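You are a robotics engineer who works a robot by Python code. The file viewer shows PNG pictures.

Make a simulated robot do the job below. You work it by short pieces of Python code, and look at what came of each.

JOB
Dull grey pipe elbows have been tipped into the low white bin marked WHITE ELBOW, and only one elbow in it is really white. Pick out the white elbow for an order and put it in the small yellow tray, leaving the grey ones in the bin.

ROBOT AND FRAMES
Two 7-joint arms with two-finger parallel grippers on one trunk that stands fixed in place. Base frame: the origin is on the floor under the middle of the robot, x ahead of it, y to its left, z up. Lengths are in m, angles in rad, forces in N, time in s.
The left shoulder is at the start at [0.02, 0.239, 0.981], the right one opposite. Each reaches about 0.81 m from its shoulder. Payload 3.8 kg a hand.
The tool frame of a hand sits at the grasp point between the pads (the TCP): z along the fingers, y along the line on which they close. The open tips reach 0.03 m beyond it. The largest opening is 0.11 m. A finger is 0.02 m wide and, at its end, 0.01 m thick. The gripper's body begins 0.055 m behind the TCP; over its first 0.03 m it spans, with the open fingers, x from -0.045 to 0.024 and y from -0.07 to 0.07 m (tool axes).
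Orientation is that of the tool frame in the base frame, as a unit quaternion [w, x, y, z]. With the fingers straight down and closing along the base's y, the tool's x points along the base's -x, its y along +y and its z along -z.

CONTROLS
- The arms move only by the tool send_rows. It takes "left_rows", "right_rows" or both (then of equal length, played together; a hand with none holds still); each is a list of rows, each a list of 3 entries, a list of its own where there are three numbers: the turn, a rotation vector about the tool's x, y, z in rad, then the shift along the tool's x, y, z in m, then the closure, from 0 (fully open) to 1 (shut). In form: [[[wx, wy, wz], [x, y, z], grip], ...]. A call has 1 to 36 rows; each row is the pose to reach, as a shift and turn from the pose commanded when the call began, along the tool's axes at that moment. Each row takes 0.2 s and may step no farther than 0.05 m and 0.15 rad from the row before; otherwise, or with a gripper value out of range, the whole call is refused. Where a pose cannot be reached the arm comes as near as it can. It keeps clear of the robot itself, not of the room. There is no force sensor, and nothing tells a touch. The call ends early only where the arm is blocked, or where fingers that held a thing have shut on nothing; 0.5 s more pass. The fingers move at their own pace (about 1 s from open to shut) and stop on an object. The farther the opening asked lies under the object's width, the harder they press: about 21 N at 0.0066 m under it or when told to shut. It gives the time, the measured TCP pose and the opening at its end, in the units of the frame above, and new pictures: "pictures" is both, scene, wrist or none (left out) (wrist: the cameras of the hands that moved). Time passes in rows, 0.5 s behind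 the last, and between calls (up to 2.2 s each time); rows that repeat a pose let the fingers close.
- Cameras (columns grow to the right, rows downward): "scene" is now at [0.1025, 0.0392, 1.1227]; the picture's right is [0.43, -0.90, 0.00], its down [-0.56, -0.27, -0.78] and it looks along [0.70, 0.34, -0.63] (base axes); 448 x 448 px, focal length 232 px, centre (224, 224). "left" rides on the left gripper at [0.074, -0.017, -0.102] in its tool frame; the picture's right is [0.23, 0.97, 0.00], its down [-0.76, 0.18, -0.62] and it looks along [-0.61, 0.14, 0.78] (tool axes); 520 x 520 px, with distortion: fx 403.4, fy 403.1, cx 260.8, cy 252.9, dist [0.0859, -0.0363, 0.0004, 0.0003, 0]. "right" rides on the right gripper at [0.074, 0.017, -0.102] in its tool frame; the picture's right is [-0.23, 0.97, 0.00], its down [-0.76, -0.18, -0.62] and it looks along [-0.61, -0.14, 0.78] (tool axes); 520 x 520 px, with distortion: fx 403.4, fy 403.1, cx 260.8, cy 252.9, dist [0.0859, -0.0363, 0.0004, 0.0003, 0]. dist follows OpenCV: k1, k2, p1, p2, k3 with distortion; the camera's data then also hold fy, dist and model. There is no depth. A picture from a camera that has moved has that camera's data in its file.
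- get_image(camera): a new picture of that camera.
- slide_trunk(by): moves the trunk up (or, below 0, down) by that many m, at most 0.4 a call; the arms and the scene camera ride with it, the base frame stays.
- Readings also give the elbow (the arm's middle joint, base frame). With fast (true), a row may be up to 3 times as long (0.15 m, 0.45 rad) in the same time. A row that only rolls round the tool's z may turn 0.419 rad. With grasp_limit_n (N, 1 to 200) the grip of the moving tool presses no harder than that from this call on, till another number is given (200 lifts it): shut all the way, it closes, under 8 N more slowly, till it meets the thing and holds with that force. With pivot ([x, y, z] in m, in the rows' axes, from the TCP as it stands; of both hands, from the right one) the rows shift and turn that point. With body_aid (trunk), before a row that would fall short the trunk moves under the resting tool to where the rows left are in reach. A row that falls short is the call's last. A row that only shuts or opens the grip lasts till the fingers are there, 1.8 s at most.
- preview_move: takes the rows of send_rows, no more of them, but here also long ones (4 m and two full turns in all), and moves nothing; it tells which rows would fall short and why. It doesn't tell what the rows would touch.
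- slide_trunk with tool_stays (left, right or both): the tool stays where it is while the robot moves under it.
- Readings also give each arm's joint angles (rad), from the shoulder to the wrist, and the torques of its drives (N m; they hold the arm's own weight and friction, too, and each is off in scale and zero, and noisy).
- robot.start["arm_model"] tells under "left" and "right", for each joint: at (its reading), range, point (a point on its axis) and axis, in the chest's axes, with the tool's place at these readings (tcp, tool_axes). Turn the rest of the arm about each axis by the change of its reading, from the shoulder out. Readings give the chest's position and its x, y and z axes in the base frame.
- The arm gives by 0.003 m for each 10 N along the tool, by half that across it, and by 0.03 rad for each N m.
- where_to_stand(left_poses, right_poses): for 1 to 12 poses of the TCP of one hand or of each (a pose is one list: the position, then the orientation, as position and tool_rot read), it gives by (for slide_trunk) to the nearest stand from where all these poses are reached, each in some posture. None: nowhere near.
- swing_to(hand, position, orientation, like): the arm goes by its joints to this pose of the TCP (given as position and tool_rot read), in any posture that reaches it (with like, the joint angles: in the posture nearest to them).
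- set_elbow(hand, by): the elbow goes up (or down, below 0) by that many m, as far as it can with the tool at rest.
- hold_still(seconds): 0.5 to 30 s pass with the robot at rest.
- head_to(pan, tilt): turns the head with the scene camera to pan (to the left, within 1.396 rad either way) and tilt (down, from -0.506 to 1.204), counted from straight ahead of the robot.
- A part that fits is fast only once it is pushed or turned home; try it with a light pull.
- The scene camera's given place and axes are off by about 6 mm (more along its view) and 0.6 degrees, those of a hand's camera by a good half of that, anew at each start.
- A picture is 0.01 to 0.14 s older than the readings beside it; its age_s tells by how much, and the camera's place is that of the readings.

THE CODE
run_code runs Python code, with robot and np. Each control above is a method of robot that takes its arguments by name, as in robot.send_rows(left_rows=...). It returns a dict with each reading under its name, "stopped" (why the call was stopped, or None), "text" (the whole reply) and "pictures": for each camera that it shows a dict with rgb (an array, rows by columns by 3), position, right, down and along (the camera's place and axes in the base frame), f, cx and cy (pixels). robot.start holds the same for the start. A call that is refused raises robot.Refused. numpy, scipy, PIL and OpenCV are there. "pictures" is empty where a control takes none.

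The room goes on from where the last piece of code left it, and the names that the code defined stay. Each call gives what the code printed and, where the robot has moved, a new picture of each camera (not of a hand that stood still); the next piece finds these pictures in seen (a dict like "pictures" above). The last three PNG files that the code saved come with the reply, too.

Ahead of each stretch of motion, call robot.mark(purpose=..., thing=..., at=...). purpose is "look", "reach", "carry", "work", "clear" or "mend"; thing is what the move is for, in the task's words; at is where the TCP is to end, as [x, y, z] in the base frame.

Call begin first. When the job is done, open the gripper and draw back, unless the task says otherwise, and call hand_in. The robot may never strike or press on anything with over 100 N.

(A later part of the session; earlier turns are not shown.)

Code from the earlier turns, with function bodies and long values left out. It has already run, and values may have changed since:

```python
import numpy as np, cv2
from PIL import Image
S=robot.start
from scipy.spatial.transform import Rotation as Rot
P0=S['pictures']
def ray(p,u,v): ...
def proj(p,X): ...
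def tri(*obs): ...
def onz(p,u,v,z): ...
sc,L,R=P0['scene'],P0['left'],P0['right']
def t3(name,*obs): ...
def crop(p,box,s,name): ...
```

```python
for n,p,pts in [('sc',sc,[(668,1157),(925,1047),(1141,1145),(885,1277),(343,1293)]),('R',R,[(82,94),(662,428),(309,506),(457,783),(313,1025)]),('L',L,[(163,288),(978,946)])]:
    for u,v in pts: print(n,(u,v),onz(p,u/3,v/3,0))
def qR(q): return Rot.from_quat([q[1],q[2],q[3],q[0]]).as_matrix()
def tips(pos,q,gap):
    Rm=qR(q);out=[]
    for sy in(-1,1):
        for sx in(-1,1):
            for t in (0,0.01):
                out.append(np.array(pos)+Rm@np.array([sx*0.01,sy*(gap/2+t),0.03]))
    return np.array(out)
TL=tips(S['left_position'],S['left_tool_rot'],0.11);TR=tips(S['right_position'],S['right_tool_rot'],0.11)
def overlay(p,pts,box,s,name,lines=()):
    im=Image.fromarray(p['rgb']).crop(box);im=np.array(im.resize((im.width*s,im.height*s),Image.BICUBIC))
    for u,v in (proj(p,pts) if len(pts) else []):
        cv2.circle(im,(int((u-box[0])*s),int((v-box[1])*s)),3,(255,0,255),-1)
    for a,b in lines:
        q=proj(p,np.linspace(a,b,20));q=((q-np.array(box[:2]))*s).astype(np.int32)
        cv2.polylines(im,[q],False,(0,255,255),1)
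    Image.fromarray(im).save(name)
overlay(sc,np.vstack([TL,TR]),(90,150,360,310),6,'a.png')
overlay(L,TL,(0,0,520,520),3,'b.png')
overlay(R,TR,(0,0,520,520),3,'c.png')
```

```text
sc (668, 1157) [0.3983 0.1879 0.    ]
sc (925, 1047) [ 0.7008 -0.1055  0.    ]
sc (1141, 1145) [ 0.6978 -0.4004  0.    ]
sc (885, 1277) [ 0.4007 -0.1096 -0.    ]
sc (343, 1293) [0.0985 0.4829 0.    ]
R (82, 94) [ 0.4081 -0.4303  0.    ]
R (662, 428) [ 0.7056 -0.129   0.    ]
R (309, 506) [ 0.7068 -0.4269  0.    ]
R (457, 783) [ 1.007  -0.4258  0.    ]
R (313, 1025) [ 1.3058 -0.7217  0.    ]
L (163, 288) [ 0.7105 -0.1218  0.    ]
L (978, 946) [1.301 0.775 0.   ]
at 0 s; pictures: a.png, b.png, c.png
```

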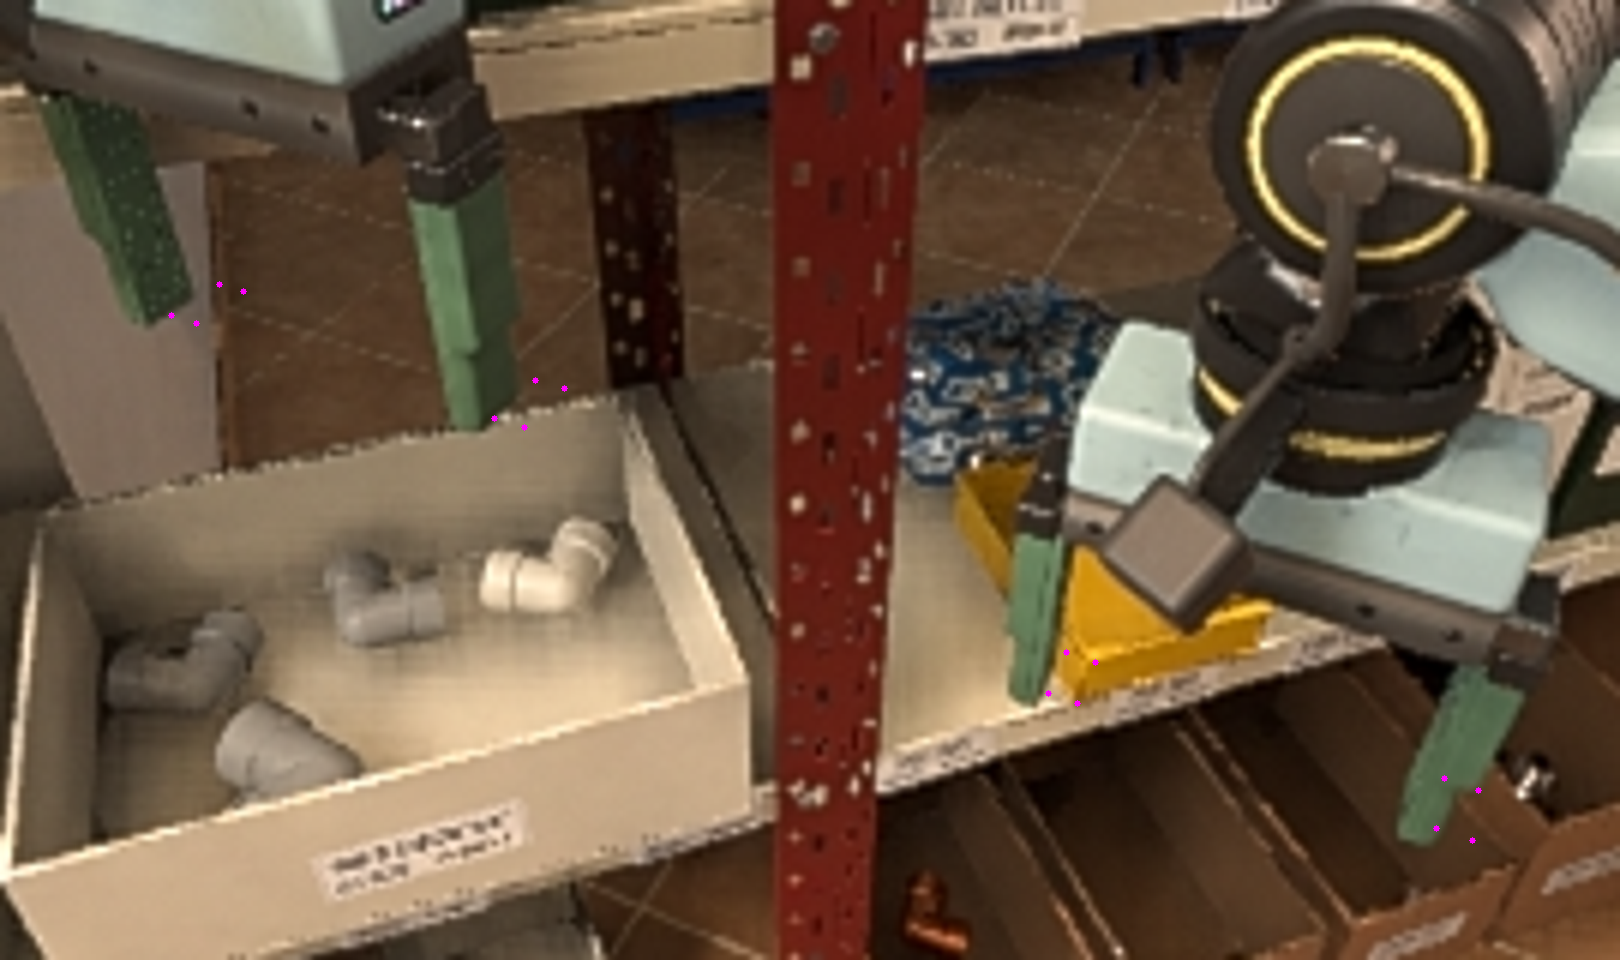

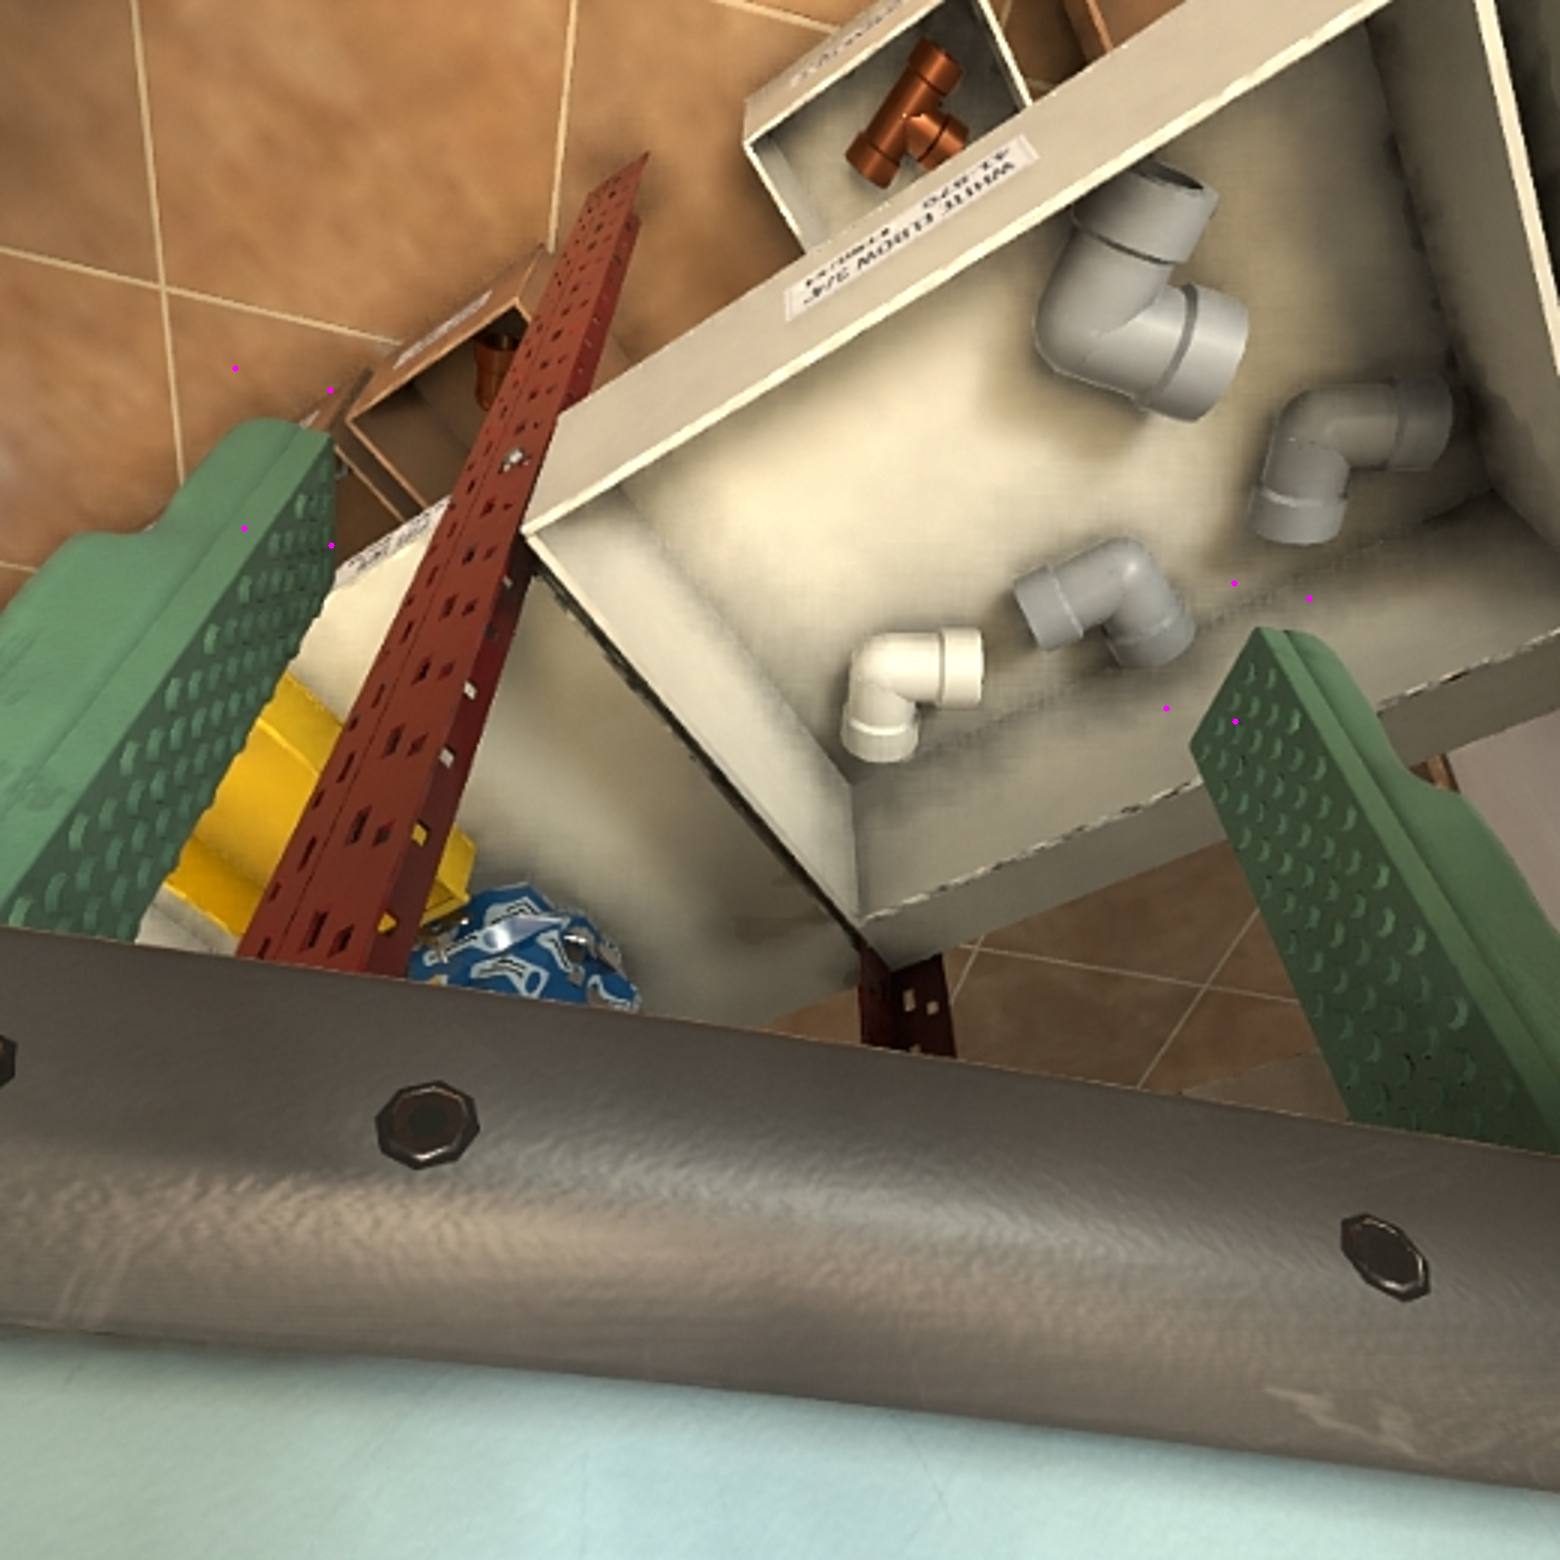

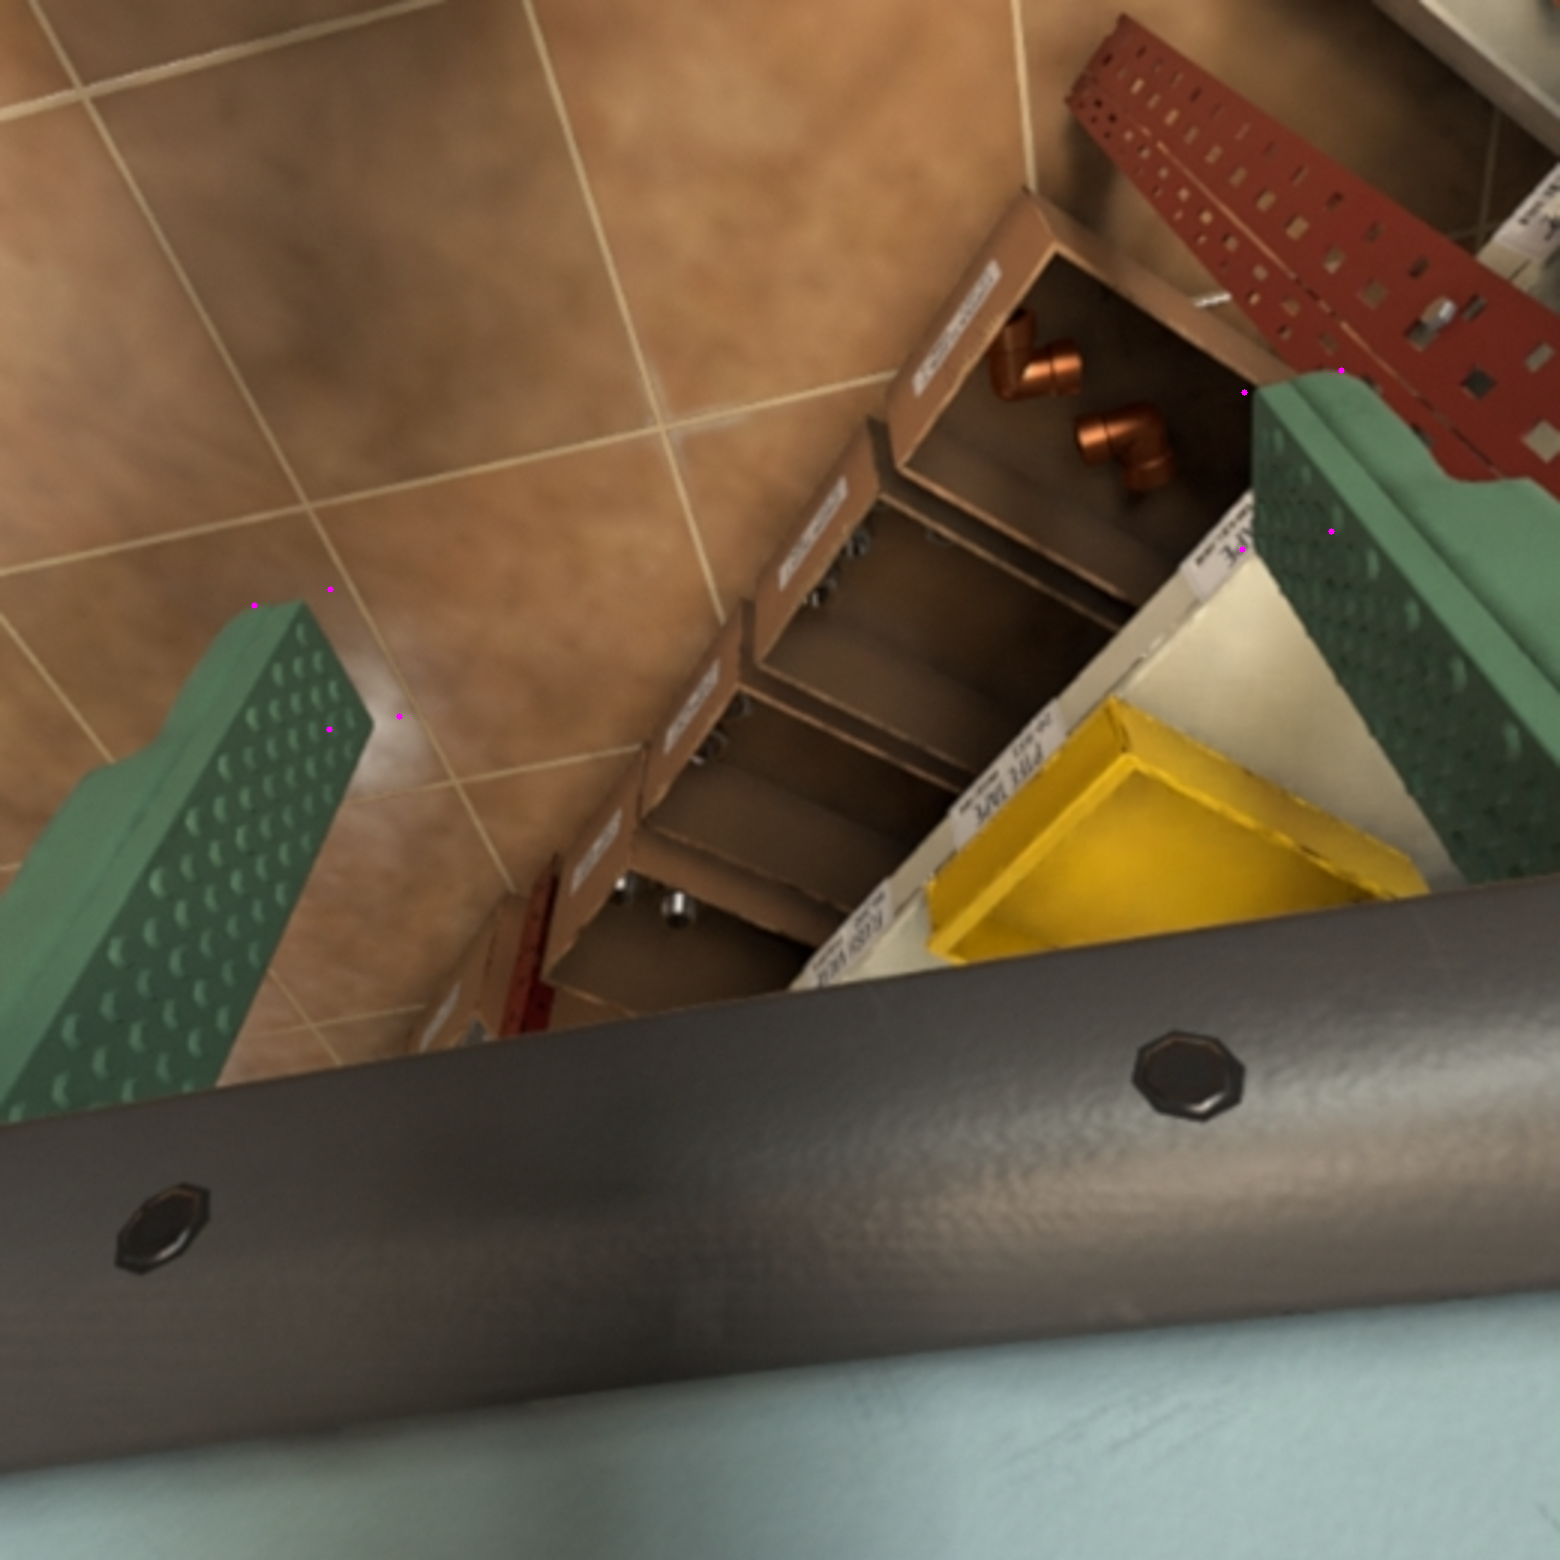

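```python
from scipy.optimize import least_squares
def adj(p,d):
    q=dict(p);M=np.stack([p['right'],p['down'],p['along']],1)
    U,_,Vt=np.linalg.svd(M);M=U@Vt
    q['position']=np.array(p['position'])+M@d[:3]
    M=M@Rot.from_rotvec(d[3:]).as_matrix()
    q['right'],q['down'],q['along']=M.T
    return q
tiles=[('scene',668,1157,0,1),('scene',925,1047,1,0),('scene',1141,1145,1,-1),('scene',885,1277,0,0),('scene',343,1293,-1,2),
('right',82,94,0,-1),('right',662,428,1,0),('right',309,506,1,-1),('right',457,783,2,-1),('right',313,1025,3,-2),('left',163,288,1,0),('left',978,946,3,3)]
# cam,hand,sx,sy,u,v (native px)
tipobs=[('left','left',1,-1,333/3,434/3),('left','left',-1,-1,335/3,586/3),('left','left',1,1,1258/3,627/3),('left','left',-1,1,1189/3,747/3),
('right','right',1,-1,303/3,600/3),('right','right',-1,-1,374/3,725/3),('right','right',1,1,1254/3,390/3),('right','right',-1,1,1253/3,548/3),
('scene','left',1,1,90+148/6,150+329/6),('scene','left',-1,1,90+193/6,150+299/6),('scene','left',1,-1,90+452/6,150+425/6),
('scene','right',1,1,90+1036/6,150+708/6),('scene','right',1,-1,90+1396/6,150+836/6)]
pts={'binFRt':[('scene',80+1212/9,190+657/9),('left',524/3,530/3)],
'binBRt':[('scene',80+1025/9,190+232/9),('left',240+372/8,150+1268/8)],
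'binFRb':[('scene',80+1217/9,190+860/9),('left',560/3,413/3)],
'binBRin':[('scene',80+1031/9,190+420/9),('left',240+352/8,150+892/8)],
'labRt':[('scene',80+872/9,190+838/9),('left',788/3,321/3)],
'labRb':[('scene',80+884/9,190+907/9),('left',784/3,291/3)],
'labLt':[('scene',80+557/9,190+925/9),('left',1037/3,157/3)],
'labLb':[('scene',80+582/9,190+997/9),('left',1022/3,135/3)],
'trayFLt':[('scene',210+548/9,160+888/9),('right',1131/3,755/3),('left',258/3,716/3)],
'trayFLb':[('scene',210+540/9,160+962/9),('right',1113/3,698/3),('left',289/3,672/3)],
'trayFRt':[('scene',210+830/9,160+817/9),('right',927/3,947/3)],
'trayBLt':[('scene',210+354/9,160+622/9),('left',468/3,899/3)],
'bolt':[('scene',80+1318/9,190+830/9),('right',1441/3,314/3),('left',514/3,459/3)],
'boxFLt':[('scene',727/3,990/3),('right',1057/3,250/3),('left',518/3,302/3)],
'boxFRt':[('scene',829/3,953/3),('right',898/3,467/3),('left',349/3,423/3)],
'wboxFRt':[('scene',603/3,1037/3),('left',747/3,146/3)],
}
names=list(pts);cams=['scene','left','right']
def unpack(x):
    C={c:adj(P0[c],x[6*i:6*i+6]) for i,c in enumerate(cams)}
    return C,x[18:22],x[22:25],x[25:].reshape(-1,3)
def res(x):
    C,g,t,X=unpack(x);r=[]
    r+=list(x[:6]/[.006,.006,.01,.01,.01,.01]);r+=list(x[6:12]/[.0035,.0035,.005,.006,.006,.006]);r+=list(x[12:18]/[.0035,.0035,.005,.006,.006,.006])
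    r+=[(g[3]-.3)/.003]+list((t-[.01,.055,.03])/[.0005,.0005,.002])
    for c,u,v,i,j in tiles:
        w=g[:2]+g[3]*np.array([[np.cos(g[2]),-np.sin(g[2])],[np.sin(g[2]),np.cos(g[2])]])@[i,j]
        r+=list((proj(C[c],[*w,0])[0]-[u/3,v/3])/.5)
    for c,h,sx,sy,u,v in tipobs:
        w=np.array(S[h+'_position'])+qR(S[h+'_tool_rot'])@(t*[sx,sy,1])
        r+=list((proj(C[c],w)[0]-[u,v])/(0.8 if c=='scene' else 1.5))
    for n,w in zip(names,X):
        for c,u,v in pts[n]: r+=list((proj(C[c],w)[0]-[u,v])/.7)
    return np.array(r)
x0=np.r_[np.zeros(18),.405,-.125,0,.3,.01,.055,.03,np.concatenate([tri(*[(P0[c],u,v) for c,u,v in pts[n]])[0] for n in names])]
sol=least_squares(res,x0,loss='soft_l1',x_scale=0.01)
C,g,t,X=unpack(sol.x);D={c:sol.x[6*i:6*i+6] for i,c in enumerate(cams)}
print(D,g,t,np.std(sol.fun),np.abs(sol.fun).max())
W=dict(zip(names,X))
for n in names:print(n,W[n])
sc,L,R=C['scene'],C['left'],C['right']
```

```text
{'scene': array([ 0.0087, -0.0035,  0.0012, -0.001 ,  0.009 ,  0.0001]), 'left': array([-0.0016, -0.0045,  0.0007, -0.0006, -0.0008,  0.0025]), 'right': array([ 0.0005, -0.0002,  0.0027, -0.0012,  0.003 ,  0.0079])} [ 0.409  -0.124   0.0029  0.2974] [0.0098 0.0557 0.0284] 1.132793476605107 8.360841498875727
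binFRt [0.4961 0.2431 0.6289]
binBRt [0.6671 0.4134 0.6258]
binFRb [0.4954 0.242  0.5288]
binBRin [0.6577 0.4119 0.5349]
labRt [0.4166 0.3206 0.5903]
labRb [0.4178 0.3198 0.5555]
labLt [0.3493 0.3855 0.5925]
labLb [0.3512 0.3879 0.5514]
trayFLt [0.6715 0.118  0.5343]
trayFLb [0.6719 0.1198 0.493 ]
trayFRt [0.6856 0.0286 0.5989]
trayBLt [0.7527 0.2289 0.5662]
bolt [0.5266 0.2235 0.5161]
boxFLt [0.6063 0.1686 0.1198]
boxFRt [0.7278 0.0502 0.1155]
wboxFRt [0.4732 0.3082 0.0987]
at 0 s; pictures: none, as the robot has not moved
```

```python
for n in names:
    print(n,[ (c,np.round(proj(C[c],W[n])[0]-[u,v],1)) for c,u,v in pts[n]])
crop(R,(290,200,490,340),7,'a.png')
crop(L,(30,190,230,350),7,'b.png')
crop(sc,(0,70,300,240),5,'c.png')
```

```text
binFRt [('scene', array([-0.4,  0.5])), ('left', array([-0.1,  0.2]))]
binBRt [('scene', array([-0. ,  0.1])), ('left', array([-0.,  0.]))]
binFRb [('scene', array([-0.1,  0.1])), ('left', array([-0.,  0.]))]
binBRin [('scene', array([ 0.2, -0.2])), ('left', array([ 0. , -0.1]))]
labRt [('scene', array([-0.1,  0.1])), ('left', array([-0.,  0.]))]
labRb [('scene', array([ 0.5, -0.3])), ('left', array([ 0.1, -0.1]))]
labLt [('scene', array([ 0., -0.])), ('left', array([ 0., -0.]))]
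labLb [('scene', array([ 0.2, -0.1])), ('left', array([ 0.1, -0. ]))]
trayFLt [('scene', array([-0.1,  0.3])), ('right', array([0.1, 3. ])), ('left', array([ 0.2, -5.2]))]
trayFLb [('scene', array([-1.2, -0.1])), ('right', array([-0.1,  1.4])), ('left', array([ 0.1, -5.9]))]
trayFRt [('scene', array([-0.1,  0.3])), ('right', array([0. , 0.1]))]
trayBLt [('scene', array([ 0., -0.])), ('left', array([ 0., -0.]))]
bolt [('scene', array([-1.6,  0.6])), ('right', array([0. , 0.2])), ('left', array([-0.1, -0. ]))]
boxFLt [('scene', array([ 0.8, -0.5])), ('right', array([-0.3, -1.5])), ('left', array([0.1, 0.8]))]
boxFRt [('scene', array([ 0.2, -0.1])), ('right', array([0., 0.])), ('left', array([ 0.1, -0.1]))]
wboxFRt [('scene', array([-0.2,  0.1])), ('left', array([-0.1,  0.1]))]
at 0 s; pictures: a.png, b.png, c.png
```

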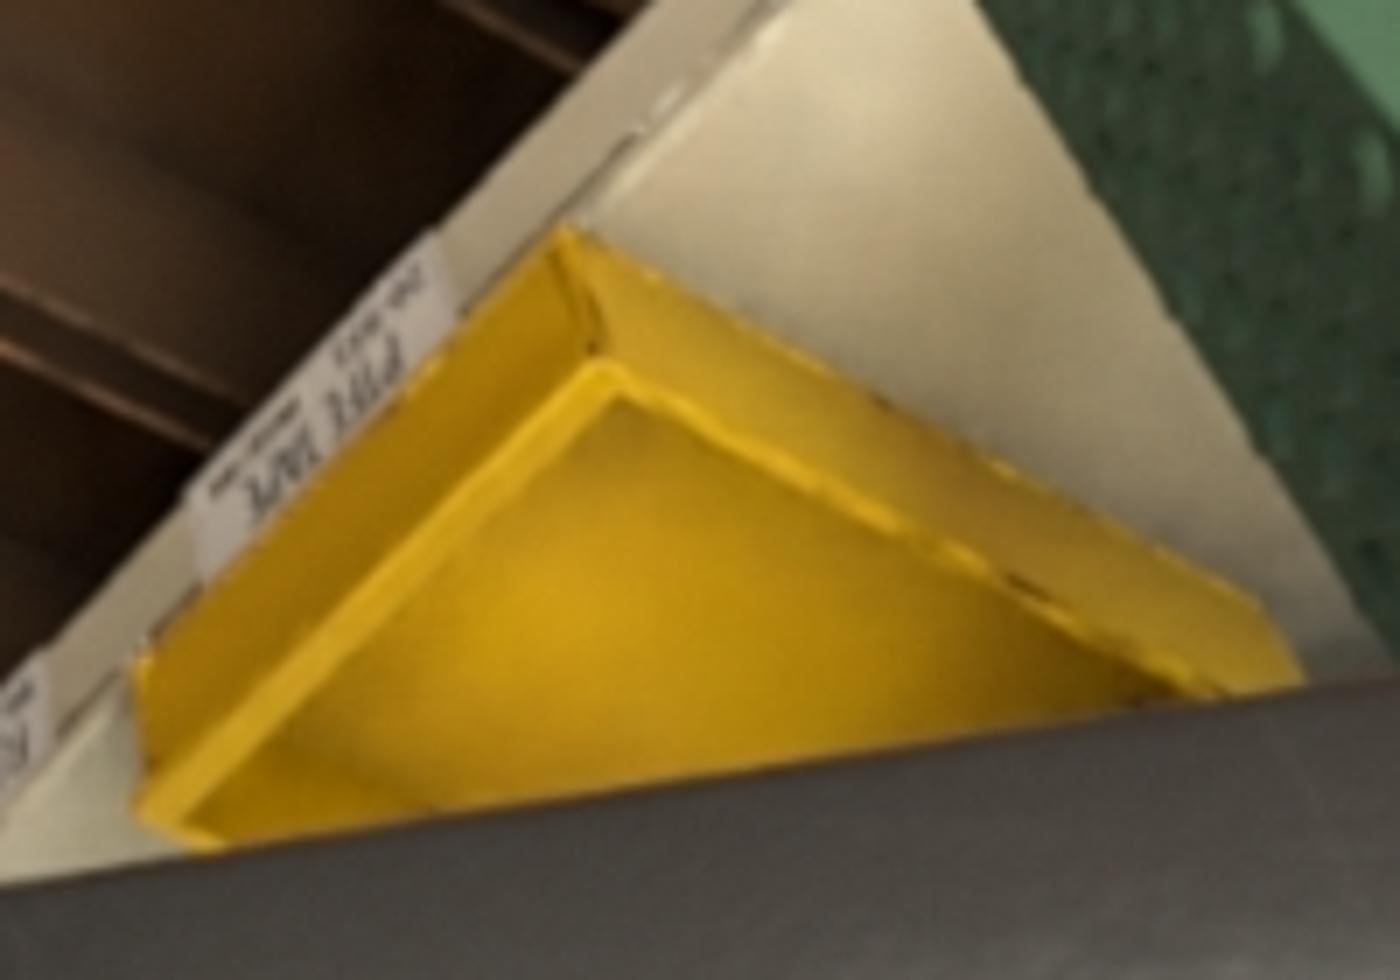

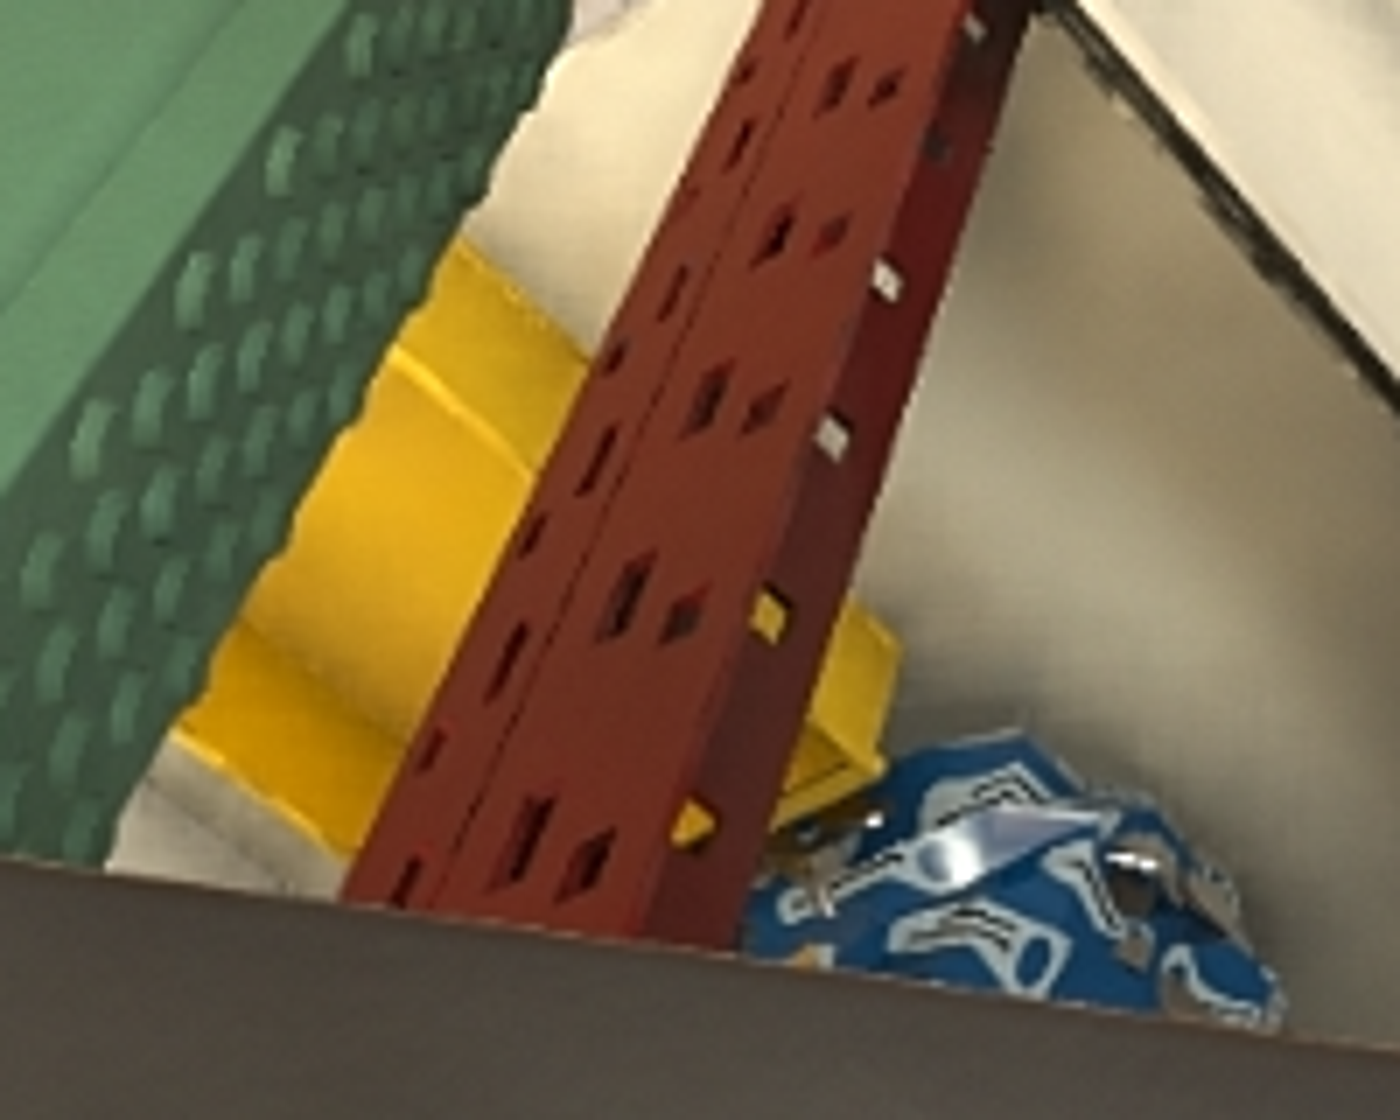

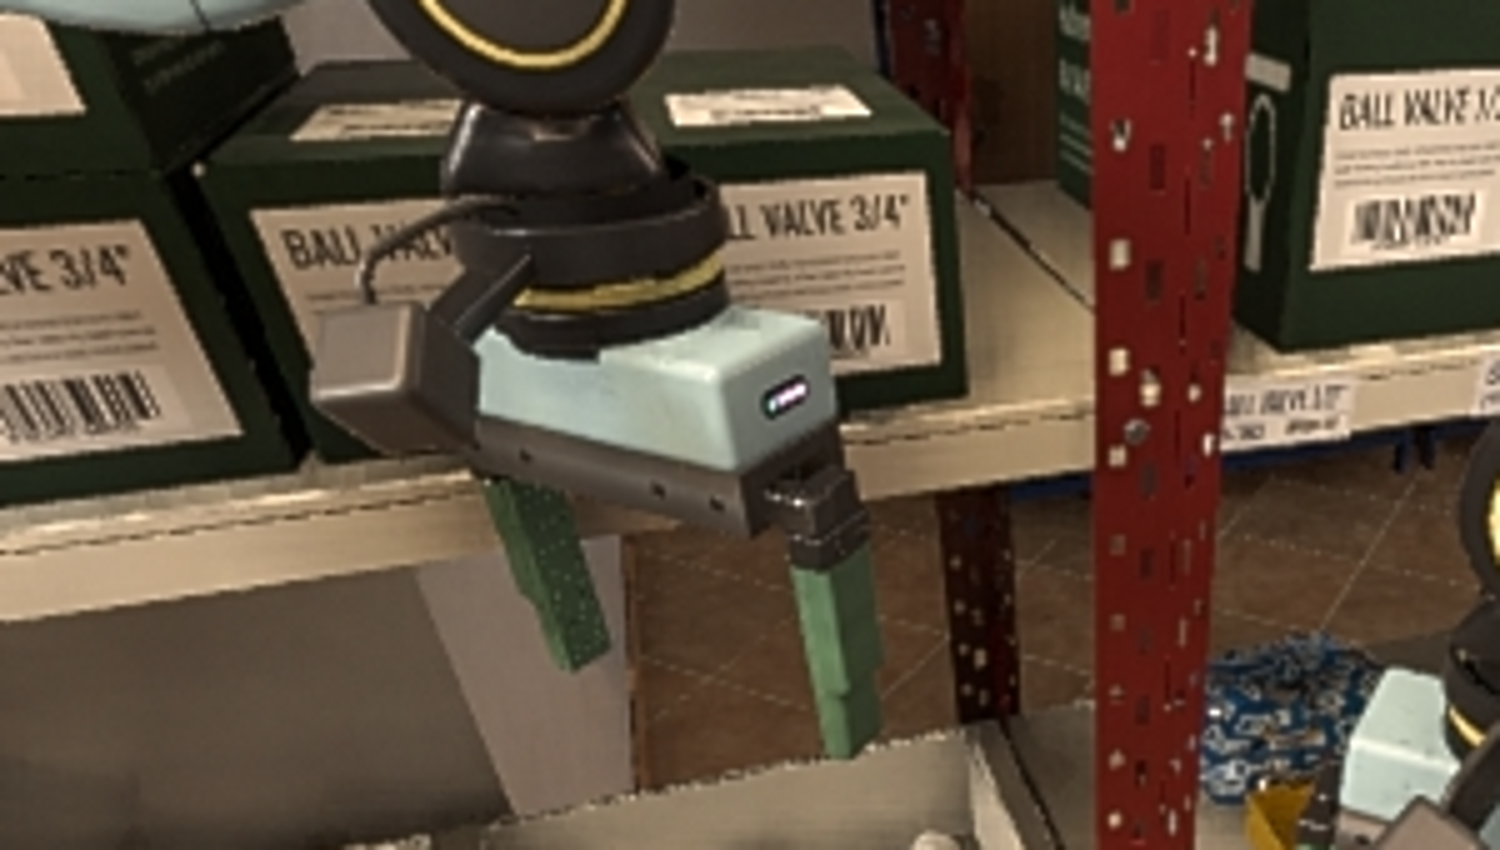

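```python
pts['trayFLt']=[('scene',210+548/9,160+893/9),('right',290+598/7,200+360/7)]
pts['trayFLb']=[('scene',210+540/9,160+962/9),('right',290+562/7,200+225/7)]
pts['trayFRt']=[('scene',210+830/9,160+825/9),('right',290+135/7,200+812/7)]
pts['trayBLb']=[('scene',210+353/9,160+685/9),('right',290+1255/7,200+600/7),('left',30+903/7,190+652/7)]
names=list(pts)
x0=np.r_[sol.x[:25],np.concatenate([tri(*[(C[c],u,v) for c,u,v in pts[n]])[0] for n in names])]
sol=least_squares(res,x0,loss='soft_l1',x_scale=0.01)
C,g,t,X=unpack(sol.x);D={c:sol.x[6*i:6*i+6] for i,c in enumerate(cams)}
print(D,g,t,np.std(sol.fun),np.abs(sol.fun).max())
W=dict(zip(names,X));sc,L,R=C['scene'],C['left'],C['right']
Q=Rot.from_euler('z',45,degrees=True).as_matrix()
ab=lambda X:np.array(X)@Q
xy=lambda A:np.array(A)@Q.T
for n in names:print(n,W[n],ab(W[n]))
def ona(p,u,v,a):
    o,d=ray(p,u,v);o=ab(o);d=ab(d);return o+d*(a-o[0])/d[0]
print('binFLt',ab(onz(sc,80+95/9,190+962/9,.629)),'binBLt',ab(onz(sc,80+155/9,190+410/9,.629)))
print('shelf front edge',[ab(onz(sc,u,v,.53)) for u,v in [(80+100/9,190+1160/9),(80+1240/9,190+825/9),(210+250/9,160+1050/9),(210+1400/9,160+690/9)]],ab(onz(R,290+760/7,200+10/7,.53)),ab(onz(R,290+60/7,200+740/7,.53)))
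for a in (.53,.54):
    print('upper',a,[ona(sc,u/5,70+v/5,a) for u,v in [(0,552),(0,622),(1080,402),(1080,472),(1136,430),(1400,365),(1400,432)]])
print('post',[ona(sc,u/3,v/3,.53) for u,v in [(655,300),(746,300),(658,700),(716,700)]])
print('post L',[ona(L,u/3,v/3,.53) for u,v in [(240,950),(368,968),(640,180)]])
print('back post',ab(tri((sc,1008/5,70+720/5),(L,864/3,945/3))[0]))
for z in (.55,.555):
  print('elbow z',z)
  for n,(u,v) in dict(bend=(436,580),Aend=(700,578),Atop=(650,472),Abot=(650,684),Acol=(592,580),Abodyt=(540,486),Abodyb=(540,672),Bl=(326,745),Br=(530,745),Bbl=(342,660),Bbr=(520,690),g_end1=(782,365),g_end2=(872,538)).items():
    print(n,ab(onz(L,240+u/8,150+v/8,z)))
print(ab(S['left_position']),ab(S['right_position']),ab([.02,.239,.981]),ab([.02,-.239,.981]))
```

```text
{'scene': array([ 0.0081, -0.0035,  0.001 , -0.0007,  0.0107, -0.0007]), 'left': array([-0.0013, -0.0047,  0.0008, -0.0013, -0.0022,  0.0013]), 'right': array([ 0.0007, -0.0005,  0.0032, -0.0017,  0.0019,  0.0064])} [ 0.4098 -0.1254  0.0027  0.2975] [0.0098 0.0556 0.0286] 0.4881659319272651 2.313990529580151
binFRt [0.4965 0.2427 0.6288] [ 0.5227 -0.1795  0.6288]
binBRt [0.668  0.4132 0.6252] [ 0.7645 -0.1802  0.6252]
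binFRb [0.4959 0.2414 0.5286] [ 0.5214 -0.1799  0.5286]
binBRin [0.6586 0.4115 0.5344] [ 0.7567 -0.1748  0.5344]
labRt [0.417  0.3201 0.5901] [ 0.5212 -0.0685  0.5901]
labRb [0.4182 0.3192 0.5553] [ 0.5215 -0.07    0.5553]
labLt [0.3496 0.3851 0.5923] [0.5195 0.0251 0.5923]
labLb [0.3516 0.3874 0.5512] [0.5225 0.0253 0.5512]
trayFLt [0.6308 0.1091 0.5752] [ 0.5231 -0.3689  0.5752]
trayFLb [0.6253 0.1096 0.5482] [ 0.5197 -0.3647  0.5482]
trayFRt [0.7096 0.027  0.577 ] [ 0.5208 -0.4827  0.577 ]
trayBLt [0.7538 0.2284 0.566 ] [ 0.6945 -0.3715  0.566 ]
bolt [0.5267 0.2229 0.5158] [ 0.5301 -0.2148  0.5158]
boxFLt [0.607  0.1673 0.1199] [ 0.5475 -0.3109  0.1199]
boxFRt [0.7278 0.0491 0.1165] [ 0.5493 -0.4799  0.1165]
wboxFRt [0.4741 0.3069 0.0985] [ 0.5523 -0.1182  0.0985]
trayBLb [0.7525 0.2258 0.5298] [ 0.6918 -0.3724  0.5298]
binFLt [0.5201 0.1385 0.629 ] binBLt [0.7582 0.1373 0.629 ]
shelf front edge [array([0.5291, 0.1697, 0.53  ]), array([ 0.5318, -0.1919,  0.53  ]), array([ 0.529 , -0.2583,  0.53  ]), array([ 0.5433, -0.7969,  0.53  ])] [ 0.5304 -0.3262  0.53  ] [ 0.5313 -0.5132  0.53  ]
upper 0.53 [array([0.53  , 0.1681, 0.946 ]), array([0.53  , 0.1798, 0.9226]), array([ 0.53  , -0.1918,  0.95  ]), array([ 0.53  , -0.1913,  0.9205]), array([ 0.53  , -0.2158,  0.9353]), array([ 0.53  , -0.3371,  0.9484]), array([ 0.53  , -0.3427,  0.9176])]
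upper 0.54 [array([0.54  , 0.1732, 0.9419]), array([0.54  , 0.1852, 0.9179]), array([ 0.54 , -0.195,  0.946]), array([ 0.54  , -0.1946,  0.9158]), array([ 0.54  , -0.2196,  0.9309]), array([ 0.54  , -0.3437,  0.9443]), array([ 0.54  , -0.3494,  0.9128])]
post [array([ 0.53  , -0.1974,  1.0396]), array([ 0.53  , -0.2559,  1.0363]), array([ 0.53  , -0.1975,  0.73  ]), array([ 0.53  , -0.2524,  0.7143])]
post L [array([ 0.53  , -0.2502,  0.7869]), array([ 0.53  , -0.1914,  0.8214]), array([ 0.53  , -0.1913,  0.1043])]
back post [ 0.8515 -0.2256  0.5554]
elbow z 0.55
bend [ 0.6913 -0.1213  0.55  ]
Aend [ 0.7153 -0.0823  0.55  ]
Atop [ 0.6912 -0.0799  0.55  ]
Abot [ 0.7312 -0.0999  0.55  ]
Acol [ 0.7057 -0.0983  0.55  ]
Abodyt [ 0.6838 -0.097   0.55  ]
Abodyb [ 0.7185 -0.1152  0.55  ]
Bl [ 0.7125 -0.1557  0.55  ]
Br [ 0.732  -0.1244  0.55  ]
Bbl [ 0.6976 -0.1438  0.55  ]
Bbr [ 0.7201 -0.1201  0.55  ]
g_end1 [ 0.684  -0.0522  0.55  ]
g_end2 [ 0.7234 -0.0537  0.55  ]
elbow z 0.555
bend [ 0.6882 -0.1199  0.555 ]
Aend [ 0.7119 -0.0813  0.555 ]
Atop [ 0.688 -0.079  0.555]
Abot [ 0.7276 -0.0987  0.555 ]
Acol [ 0.7024 -0.0972  0.555 ]
Abodyt [ 0.6807 -0.0958  0.555 ]
Abodyb [ 0.715  -0.1139  0.555 ]
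Bl [ 0.7091 -0.154   0.555 ]
Br [ 0.7284 -0.123   0.555 ]
Bbl [ 0.6943 -0.1421  0.555 ]
Bbr [ 0.7166 -0.1187  0.555 ]
g_end1 [ 0.6809 -0.0515  0.555 ]
g_end2 [ 0.7199 -0.053   0.555 ]
[ 0.4643 -0.0327  0.9158] [ 0.321  -0.2728  0.8058] [0.1831 0.1549 0.981 ] [-0.1549 -0.1831  0.981 ]
at 0 s; pictures: none, as the robot has not moved
```

```python
AM=S['arm_model']
def fk(h,q,chest):
    m=AM[h];Rm=np.eye(3);tt=np.zeros(3);P=[];Ax=[]
    for i in range(7):
        p=np.array(m['point'][i]);a=np.array(m['axis'][i]);a=a/np.linalg.norm(a)
        P.append(Rm@p+tt+chest);Ax.append(Rm@a)
        Ri=Rot.from_rotvec(a*(q[i]-m['at'][i])).as_matrix()
        tt=tt+Rm@(p-Ri@p);Rm=Rm@Ri
    return Rm@np.array(m['tcp'])+tt+chest,Rm@np.array(m['tool_axes']).T,np.array(P),np.array(Ax)
ch0=np.array(S['chest position']);chL=ch0-[0,0,.078]
for q4 in (0.035,.2,.3,.4,.6,.8):
    q=np.array(AM['left']['at']);q[3]=q4;_,_,P,_=fk('left',q,ch0);print(q4,np.linalg.norm(P[5]-P[1]))
def toolR(az,pitch,flip=False):
    az=np.radians(az+45);p=np.radians(pitch)
    z=np.array([np.cos(p)*np.cos(az),np.cos(p)*np.sin(az),-np.sin(p)]);y=np.array([-np.sin(az),np.cos(az),0])*(-1 if flip else 1)
    return np.stack([np.cross(y,z),y,z],1)
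def Rq(M):
    q=Rot.from_matrix(M).as_quat();return [float(q[3]),*map(float,q[:3])]
for fl in (False,True):
  for az,pi in [(-30,45),(-40,45),(-40,50),(-45,55),(-30,55)]:
    r=robot.where_to_stand(left_poses=[[*map(float,xy([.585,-.425,.572])),*Rq(toolR(az,pi,fl))]])
    print(fl,az,pi,r['text'])
for z in(.53,.57):
    print(z,'FLb/t',ab(onz(R,290+562/7,200+225/7,z)),ab(onz(R,290+598/7,200+360/7,z)),'FRb/t',ab(onz(R,290+133/7,200+660/7,z)),ab(onz(R,290+135/7,200+812/7,z)),'right rim L',ab(onz(L,30+175/7,190+738/7,z)),'left rim L',ab(onz(L,30+395/7,190+350/7,z)))
print('big grey',[ab(onz(L,u/3,v/3,.56)) for u,v in[(1095,325),(1150,185),(1225,360)]])
# elbow silhouette model
def elbow_pts(c,az,rb,rc,l0,l1):
    B=np.array([np.cos(az),np.sin(az),0]);A=np.array([-np.sin(az),np.cos(az),0]);Z=np.array([0,0,1.]);th=np.linspace(0,2*np.pi,48)[:,None]
    parts=[]
    for d,e in((A,B),(B,A)):
        ring=np.cos(th)*e+np.sin(th)*Z
        parts.append(np.vstack([c+rb*ring,c+l0*d+rb*ring]));parts.append(np.vstack([c+l0*d+rc*ring,c+l1*d+rc*ring]))
    parts.append(np.vstack([c+rb*(np.cos(ph)*(np.cos(th)*A+np.sin(th)*B)+np.sin(ph)*Z) for ph in np.linspace(-1.5,1.5,15)]))
    return [xy(p) for p in parts]
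def draw_parts(p,parts,box,s,name):
    im=Image.fromarray(p['rgb']).crop(box);im=np.array(im.resize((im.width*s,im.height*s),Image.BICUBIC))
    for P in parts:
        q=((proj(p,P)-np.array(box[:2]))*s).astype(np.int32)
        cv2.polylines(im,[cv2.convexHull(q)],True,(255,0,255),1)
    Image.fromarray(im).save(name)
E=elbow_pts(np.array([.690,-.121,.5525]),np.radians(-31),.016,.0183,.028,.046)
draw_parts(L,E,(265,190,355,270),12,'a.png');draw_parts(sc,E,(160,225,205,265),24,'b.png')
```

```text
0.035 0.6209064574434369
0.2 0.6227824430006486
0.3 0.6218604738222256
0.4 0.6193866404743412
0.6 0.6098121160705464
0.8 0.594155016360379
False -30 45 by: None
False -40 45 by: None
False -40 50 by: None
False -45 55 by: None
False -30 55 by: None
True -30 45 by: None
True -40 45 by: None
True -40 50 by: None
True -45 55 by: None
True -30 55 by: None
0.53 FLb/t [ 0.532  -0.3725  0.53  ] [ 0.5558 -0.3907  0.53  ] FRb/t [ 0.5307 -0.4889  0.53  ] [ 0.5551 -0.522   0.53  ] right rim L [ 0.6228 -0.5336  0.53  ] left rim L [ 0.5685 -0.4047  0.53  ]
0.57 FLb/t [ 0.5054 -0.3551  0.57  ] [ 0.5267 -0.3714  0.57  ] FRb/t [ 0.5043 -0.4591  0.57  ] [ 0.526  -0.4886  0.57  ] right rim L [ 0.6041 -0.4891  0.57  ] left rim L [ 0.5542 -0.3708  0.57  ]
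big grey [array([0.5922, 0.0216, 0.56  ]), array([0.5579, 0.0555, 0.56  ]), array([0.6306, 0.0574, 0.56  ])]
at 0 s; pictures: scene, a.png, b.png
```

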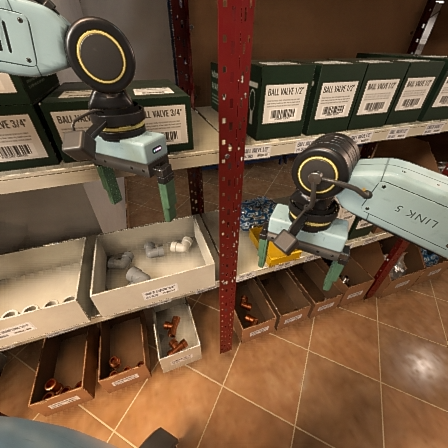

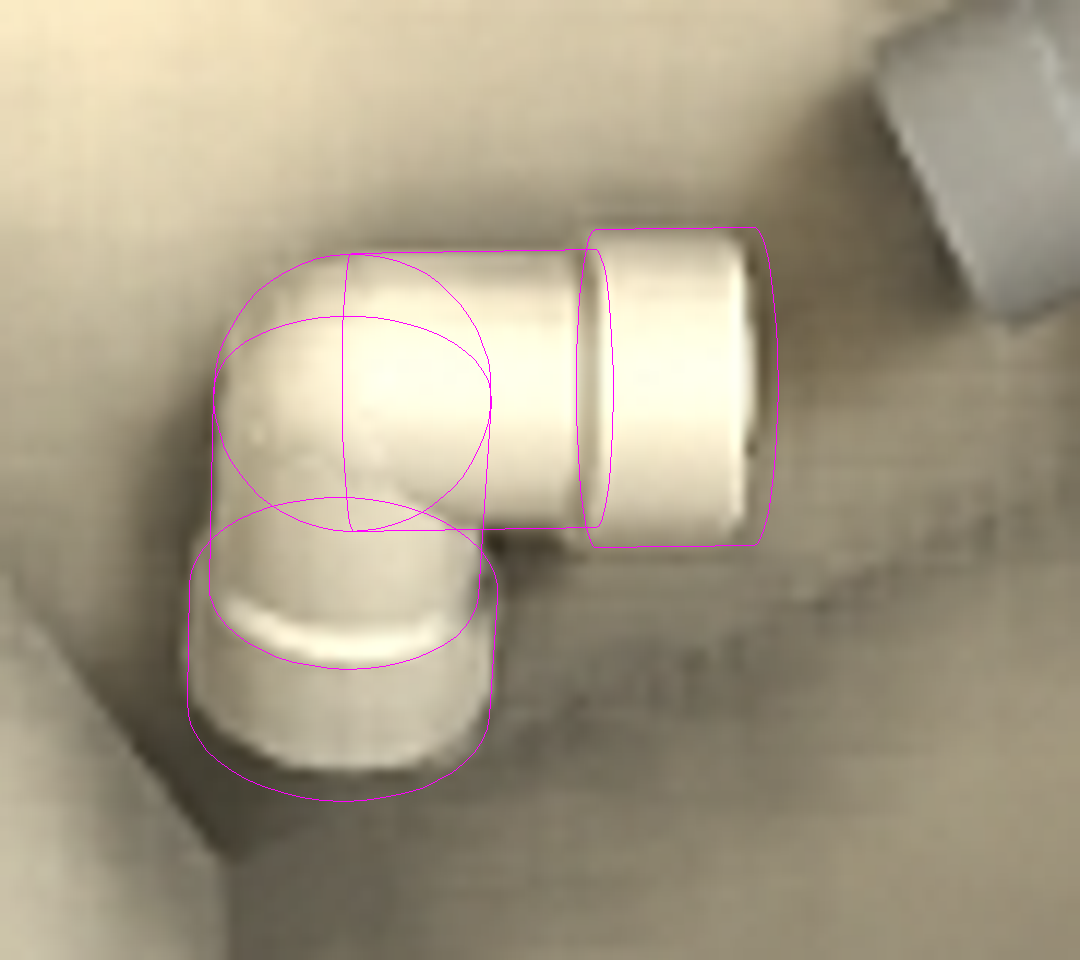

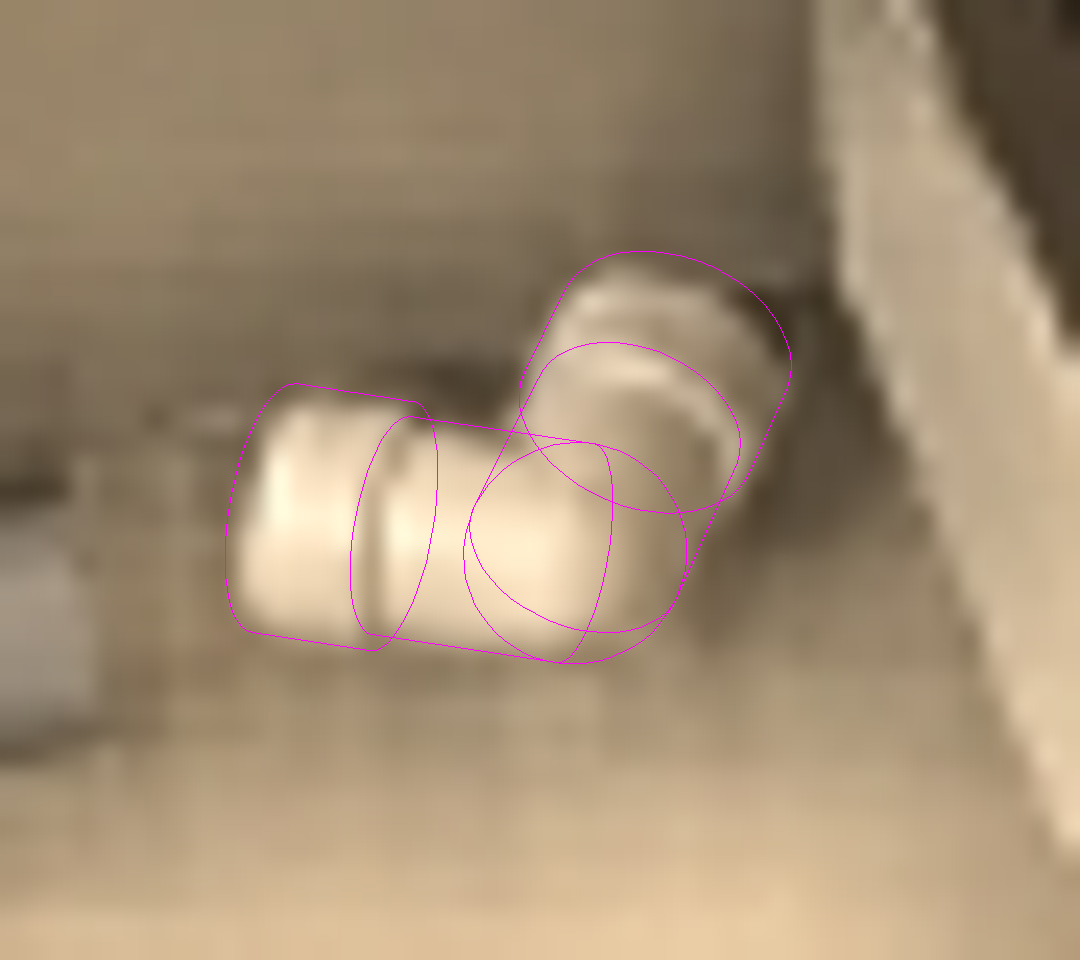

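```python
for pos in ([.585,-.425,.572],[.565,-.415,.58],[.565,-.415,.60]):
  for az in (-25,-40,-55):
    print(pos,az,[(pi,robot.where_to_stand(left_poses=[[*map(float,xy(pos)),*Rq(toolR(az,pi))]])['by'],round(float(np.linalg.norm(xy(pos)-.19*toolR(az,pi)[:,2]-[.02,.2376,.903])),3)) for pi in (25,35,45)])
print('grasp',[(pi,robot.where_to_stand(left_poses=[[*map(float,xy([.695,-.105,.568])),*Rq(toolR(-31,pi))]])['by']) for pi in (40,50,60,70,80)])
for az in(-20,0):
  print('right',[(pi,robot.where_to_stand(right_poses=[[*map(float,xy([.56,-.43,.6])),*Rq(toolR(az,pi))]])['by']) for pi in (20,30,40)])
def rel(p0,R0,p,Rm,g):
    return [list(map(float,Rot.from_matrix(R0.T@Rm).as_rotvec())),list(map(float,R0.T@(np.array(p)-p0))),float(g)]
pL,RL=np.array(S['left_position']),qR(S['left_tool_rot'])
rows=[rel(pL,RL,xy([.41,-.02,.87]),RL,0),rel(pL,RL,xy([.48,0,.70]),toolR(-31,50),0),rel(pL,RL,xy([.65,-.08,.67]),toolR(-31,50),0),rel(pL,RL,xy([.695,-.105,.568]),toolR(-31,50),0)]
r=robot.preview_move(left_rows=rows);print(r)
```

```text
[0.585, -0.425, 0.572] -25 [(25, None, 0.616), (35, None, 0.617), (45, None, 0.625)]
[0.585, -0.425, 0.572] -40 [(25, None, 0.596), (35, None, 0.599), (45, None, 0.609)]
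[0.585, -0.425, 0.572] -55 [(25, None, 0.589), (35, None, 0.593), (45, None, 0.604)]
[0.565, -0.415, 0.58] -25 [(25, None, 0.597), (35, None, 0.598), (45, None, 0.605)]
[0.565, -0.415, 0.58] -40 [(25, None, 0.576), (35, None, 0.579), (45, None, 0.589)]
[0.565, -0.415, 0.58] -55 [(25, None, 0.568), (35, None, 0.572), (45, None, 0.583)]
[0.565, -0.415, 0.6] -25 [(25, None, 0.589), (35, None, 0.591), (45, None, 0.599)]
[0.565, -0.415, 0.6] -40 [(25, None, 0.568), (35, None, 0.572), (45, None, 0.583)]
[0.565, -0.415, 0.6] -55 [(25, None, 0.56), (35, None, 0.564), (45, None, 0.577)]
grasp [(40, 0.0), (50, 0.0), (60, 0.0), (70, 0.0), (80, 0.0)]
right [(20, None), (30, None), (40, None)]
right [(20, None), (30, None), (40, None)]
{'stopped': None, 'text': 'left hand would fall short: row 2, 4 (row 2: joint 4 at its end (1 is at the shoulder); short by 0.098 m and 0.401 rad; another posture of the arm reaches the last pose; with body_aid the robot looks for a place from which the rows are in reach)', 'left hand would fall short': 'row 2, 4 (row 2: joint 4 at its end (1 is at the shoulder); short by 0.098 m and 0.401 rad; another posture of the arm reaches the last pose; with body_aid the robot looks for a place from which the rows are in reach)', 'pictures': {}}
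at 0 s; pictures: scene
```

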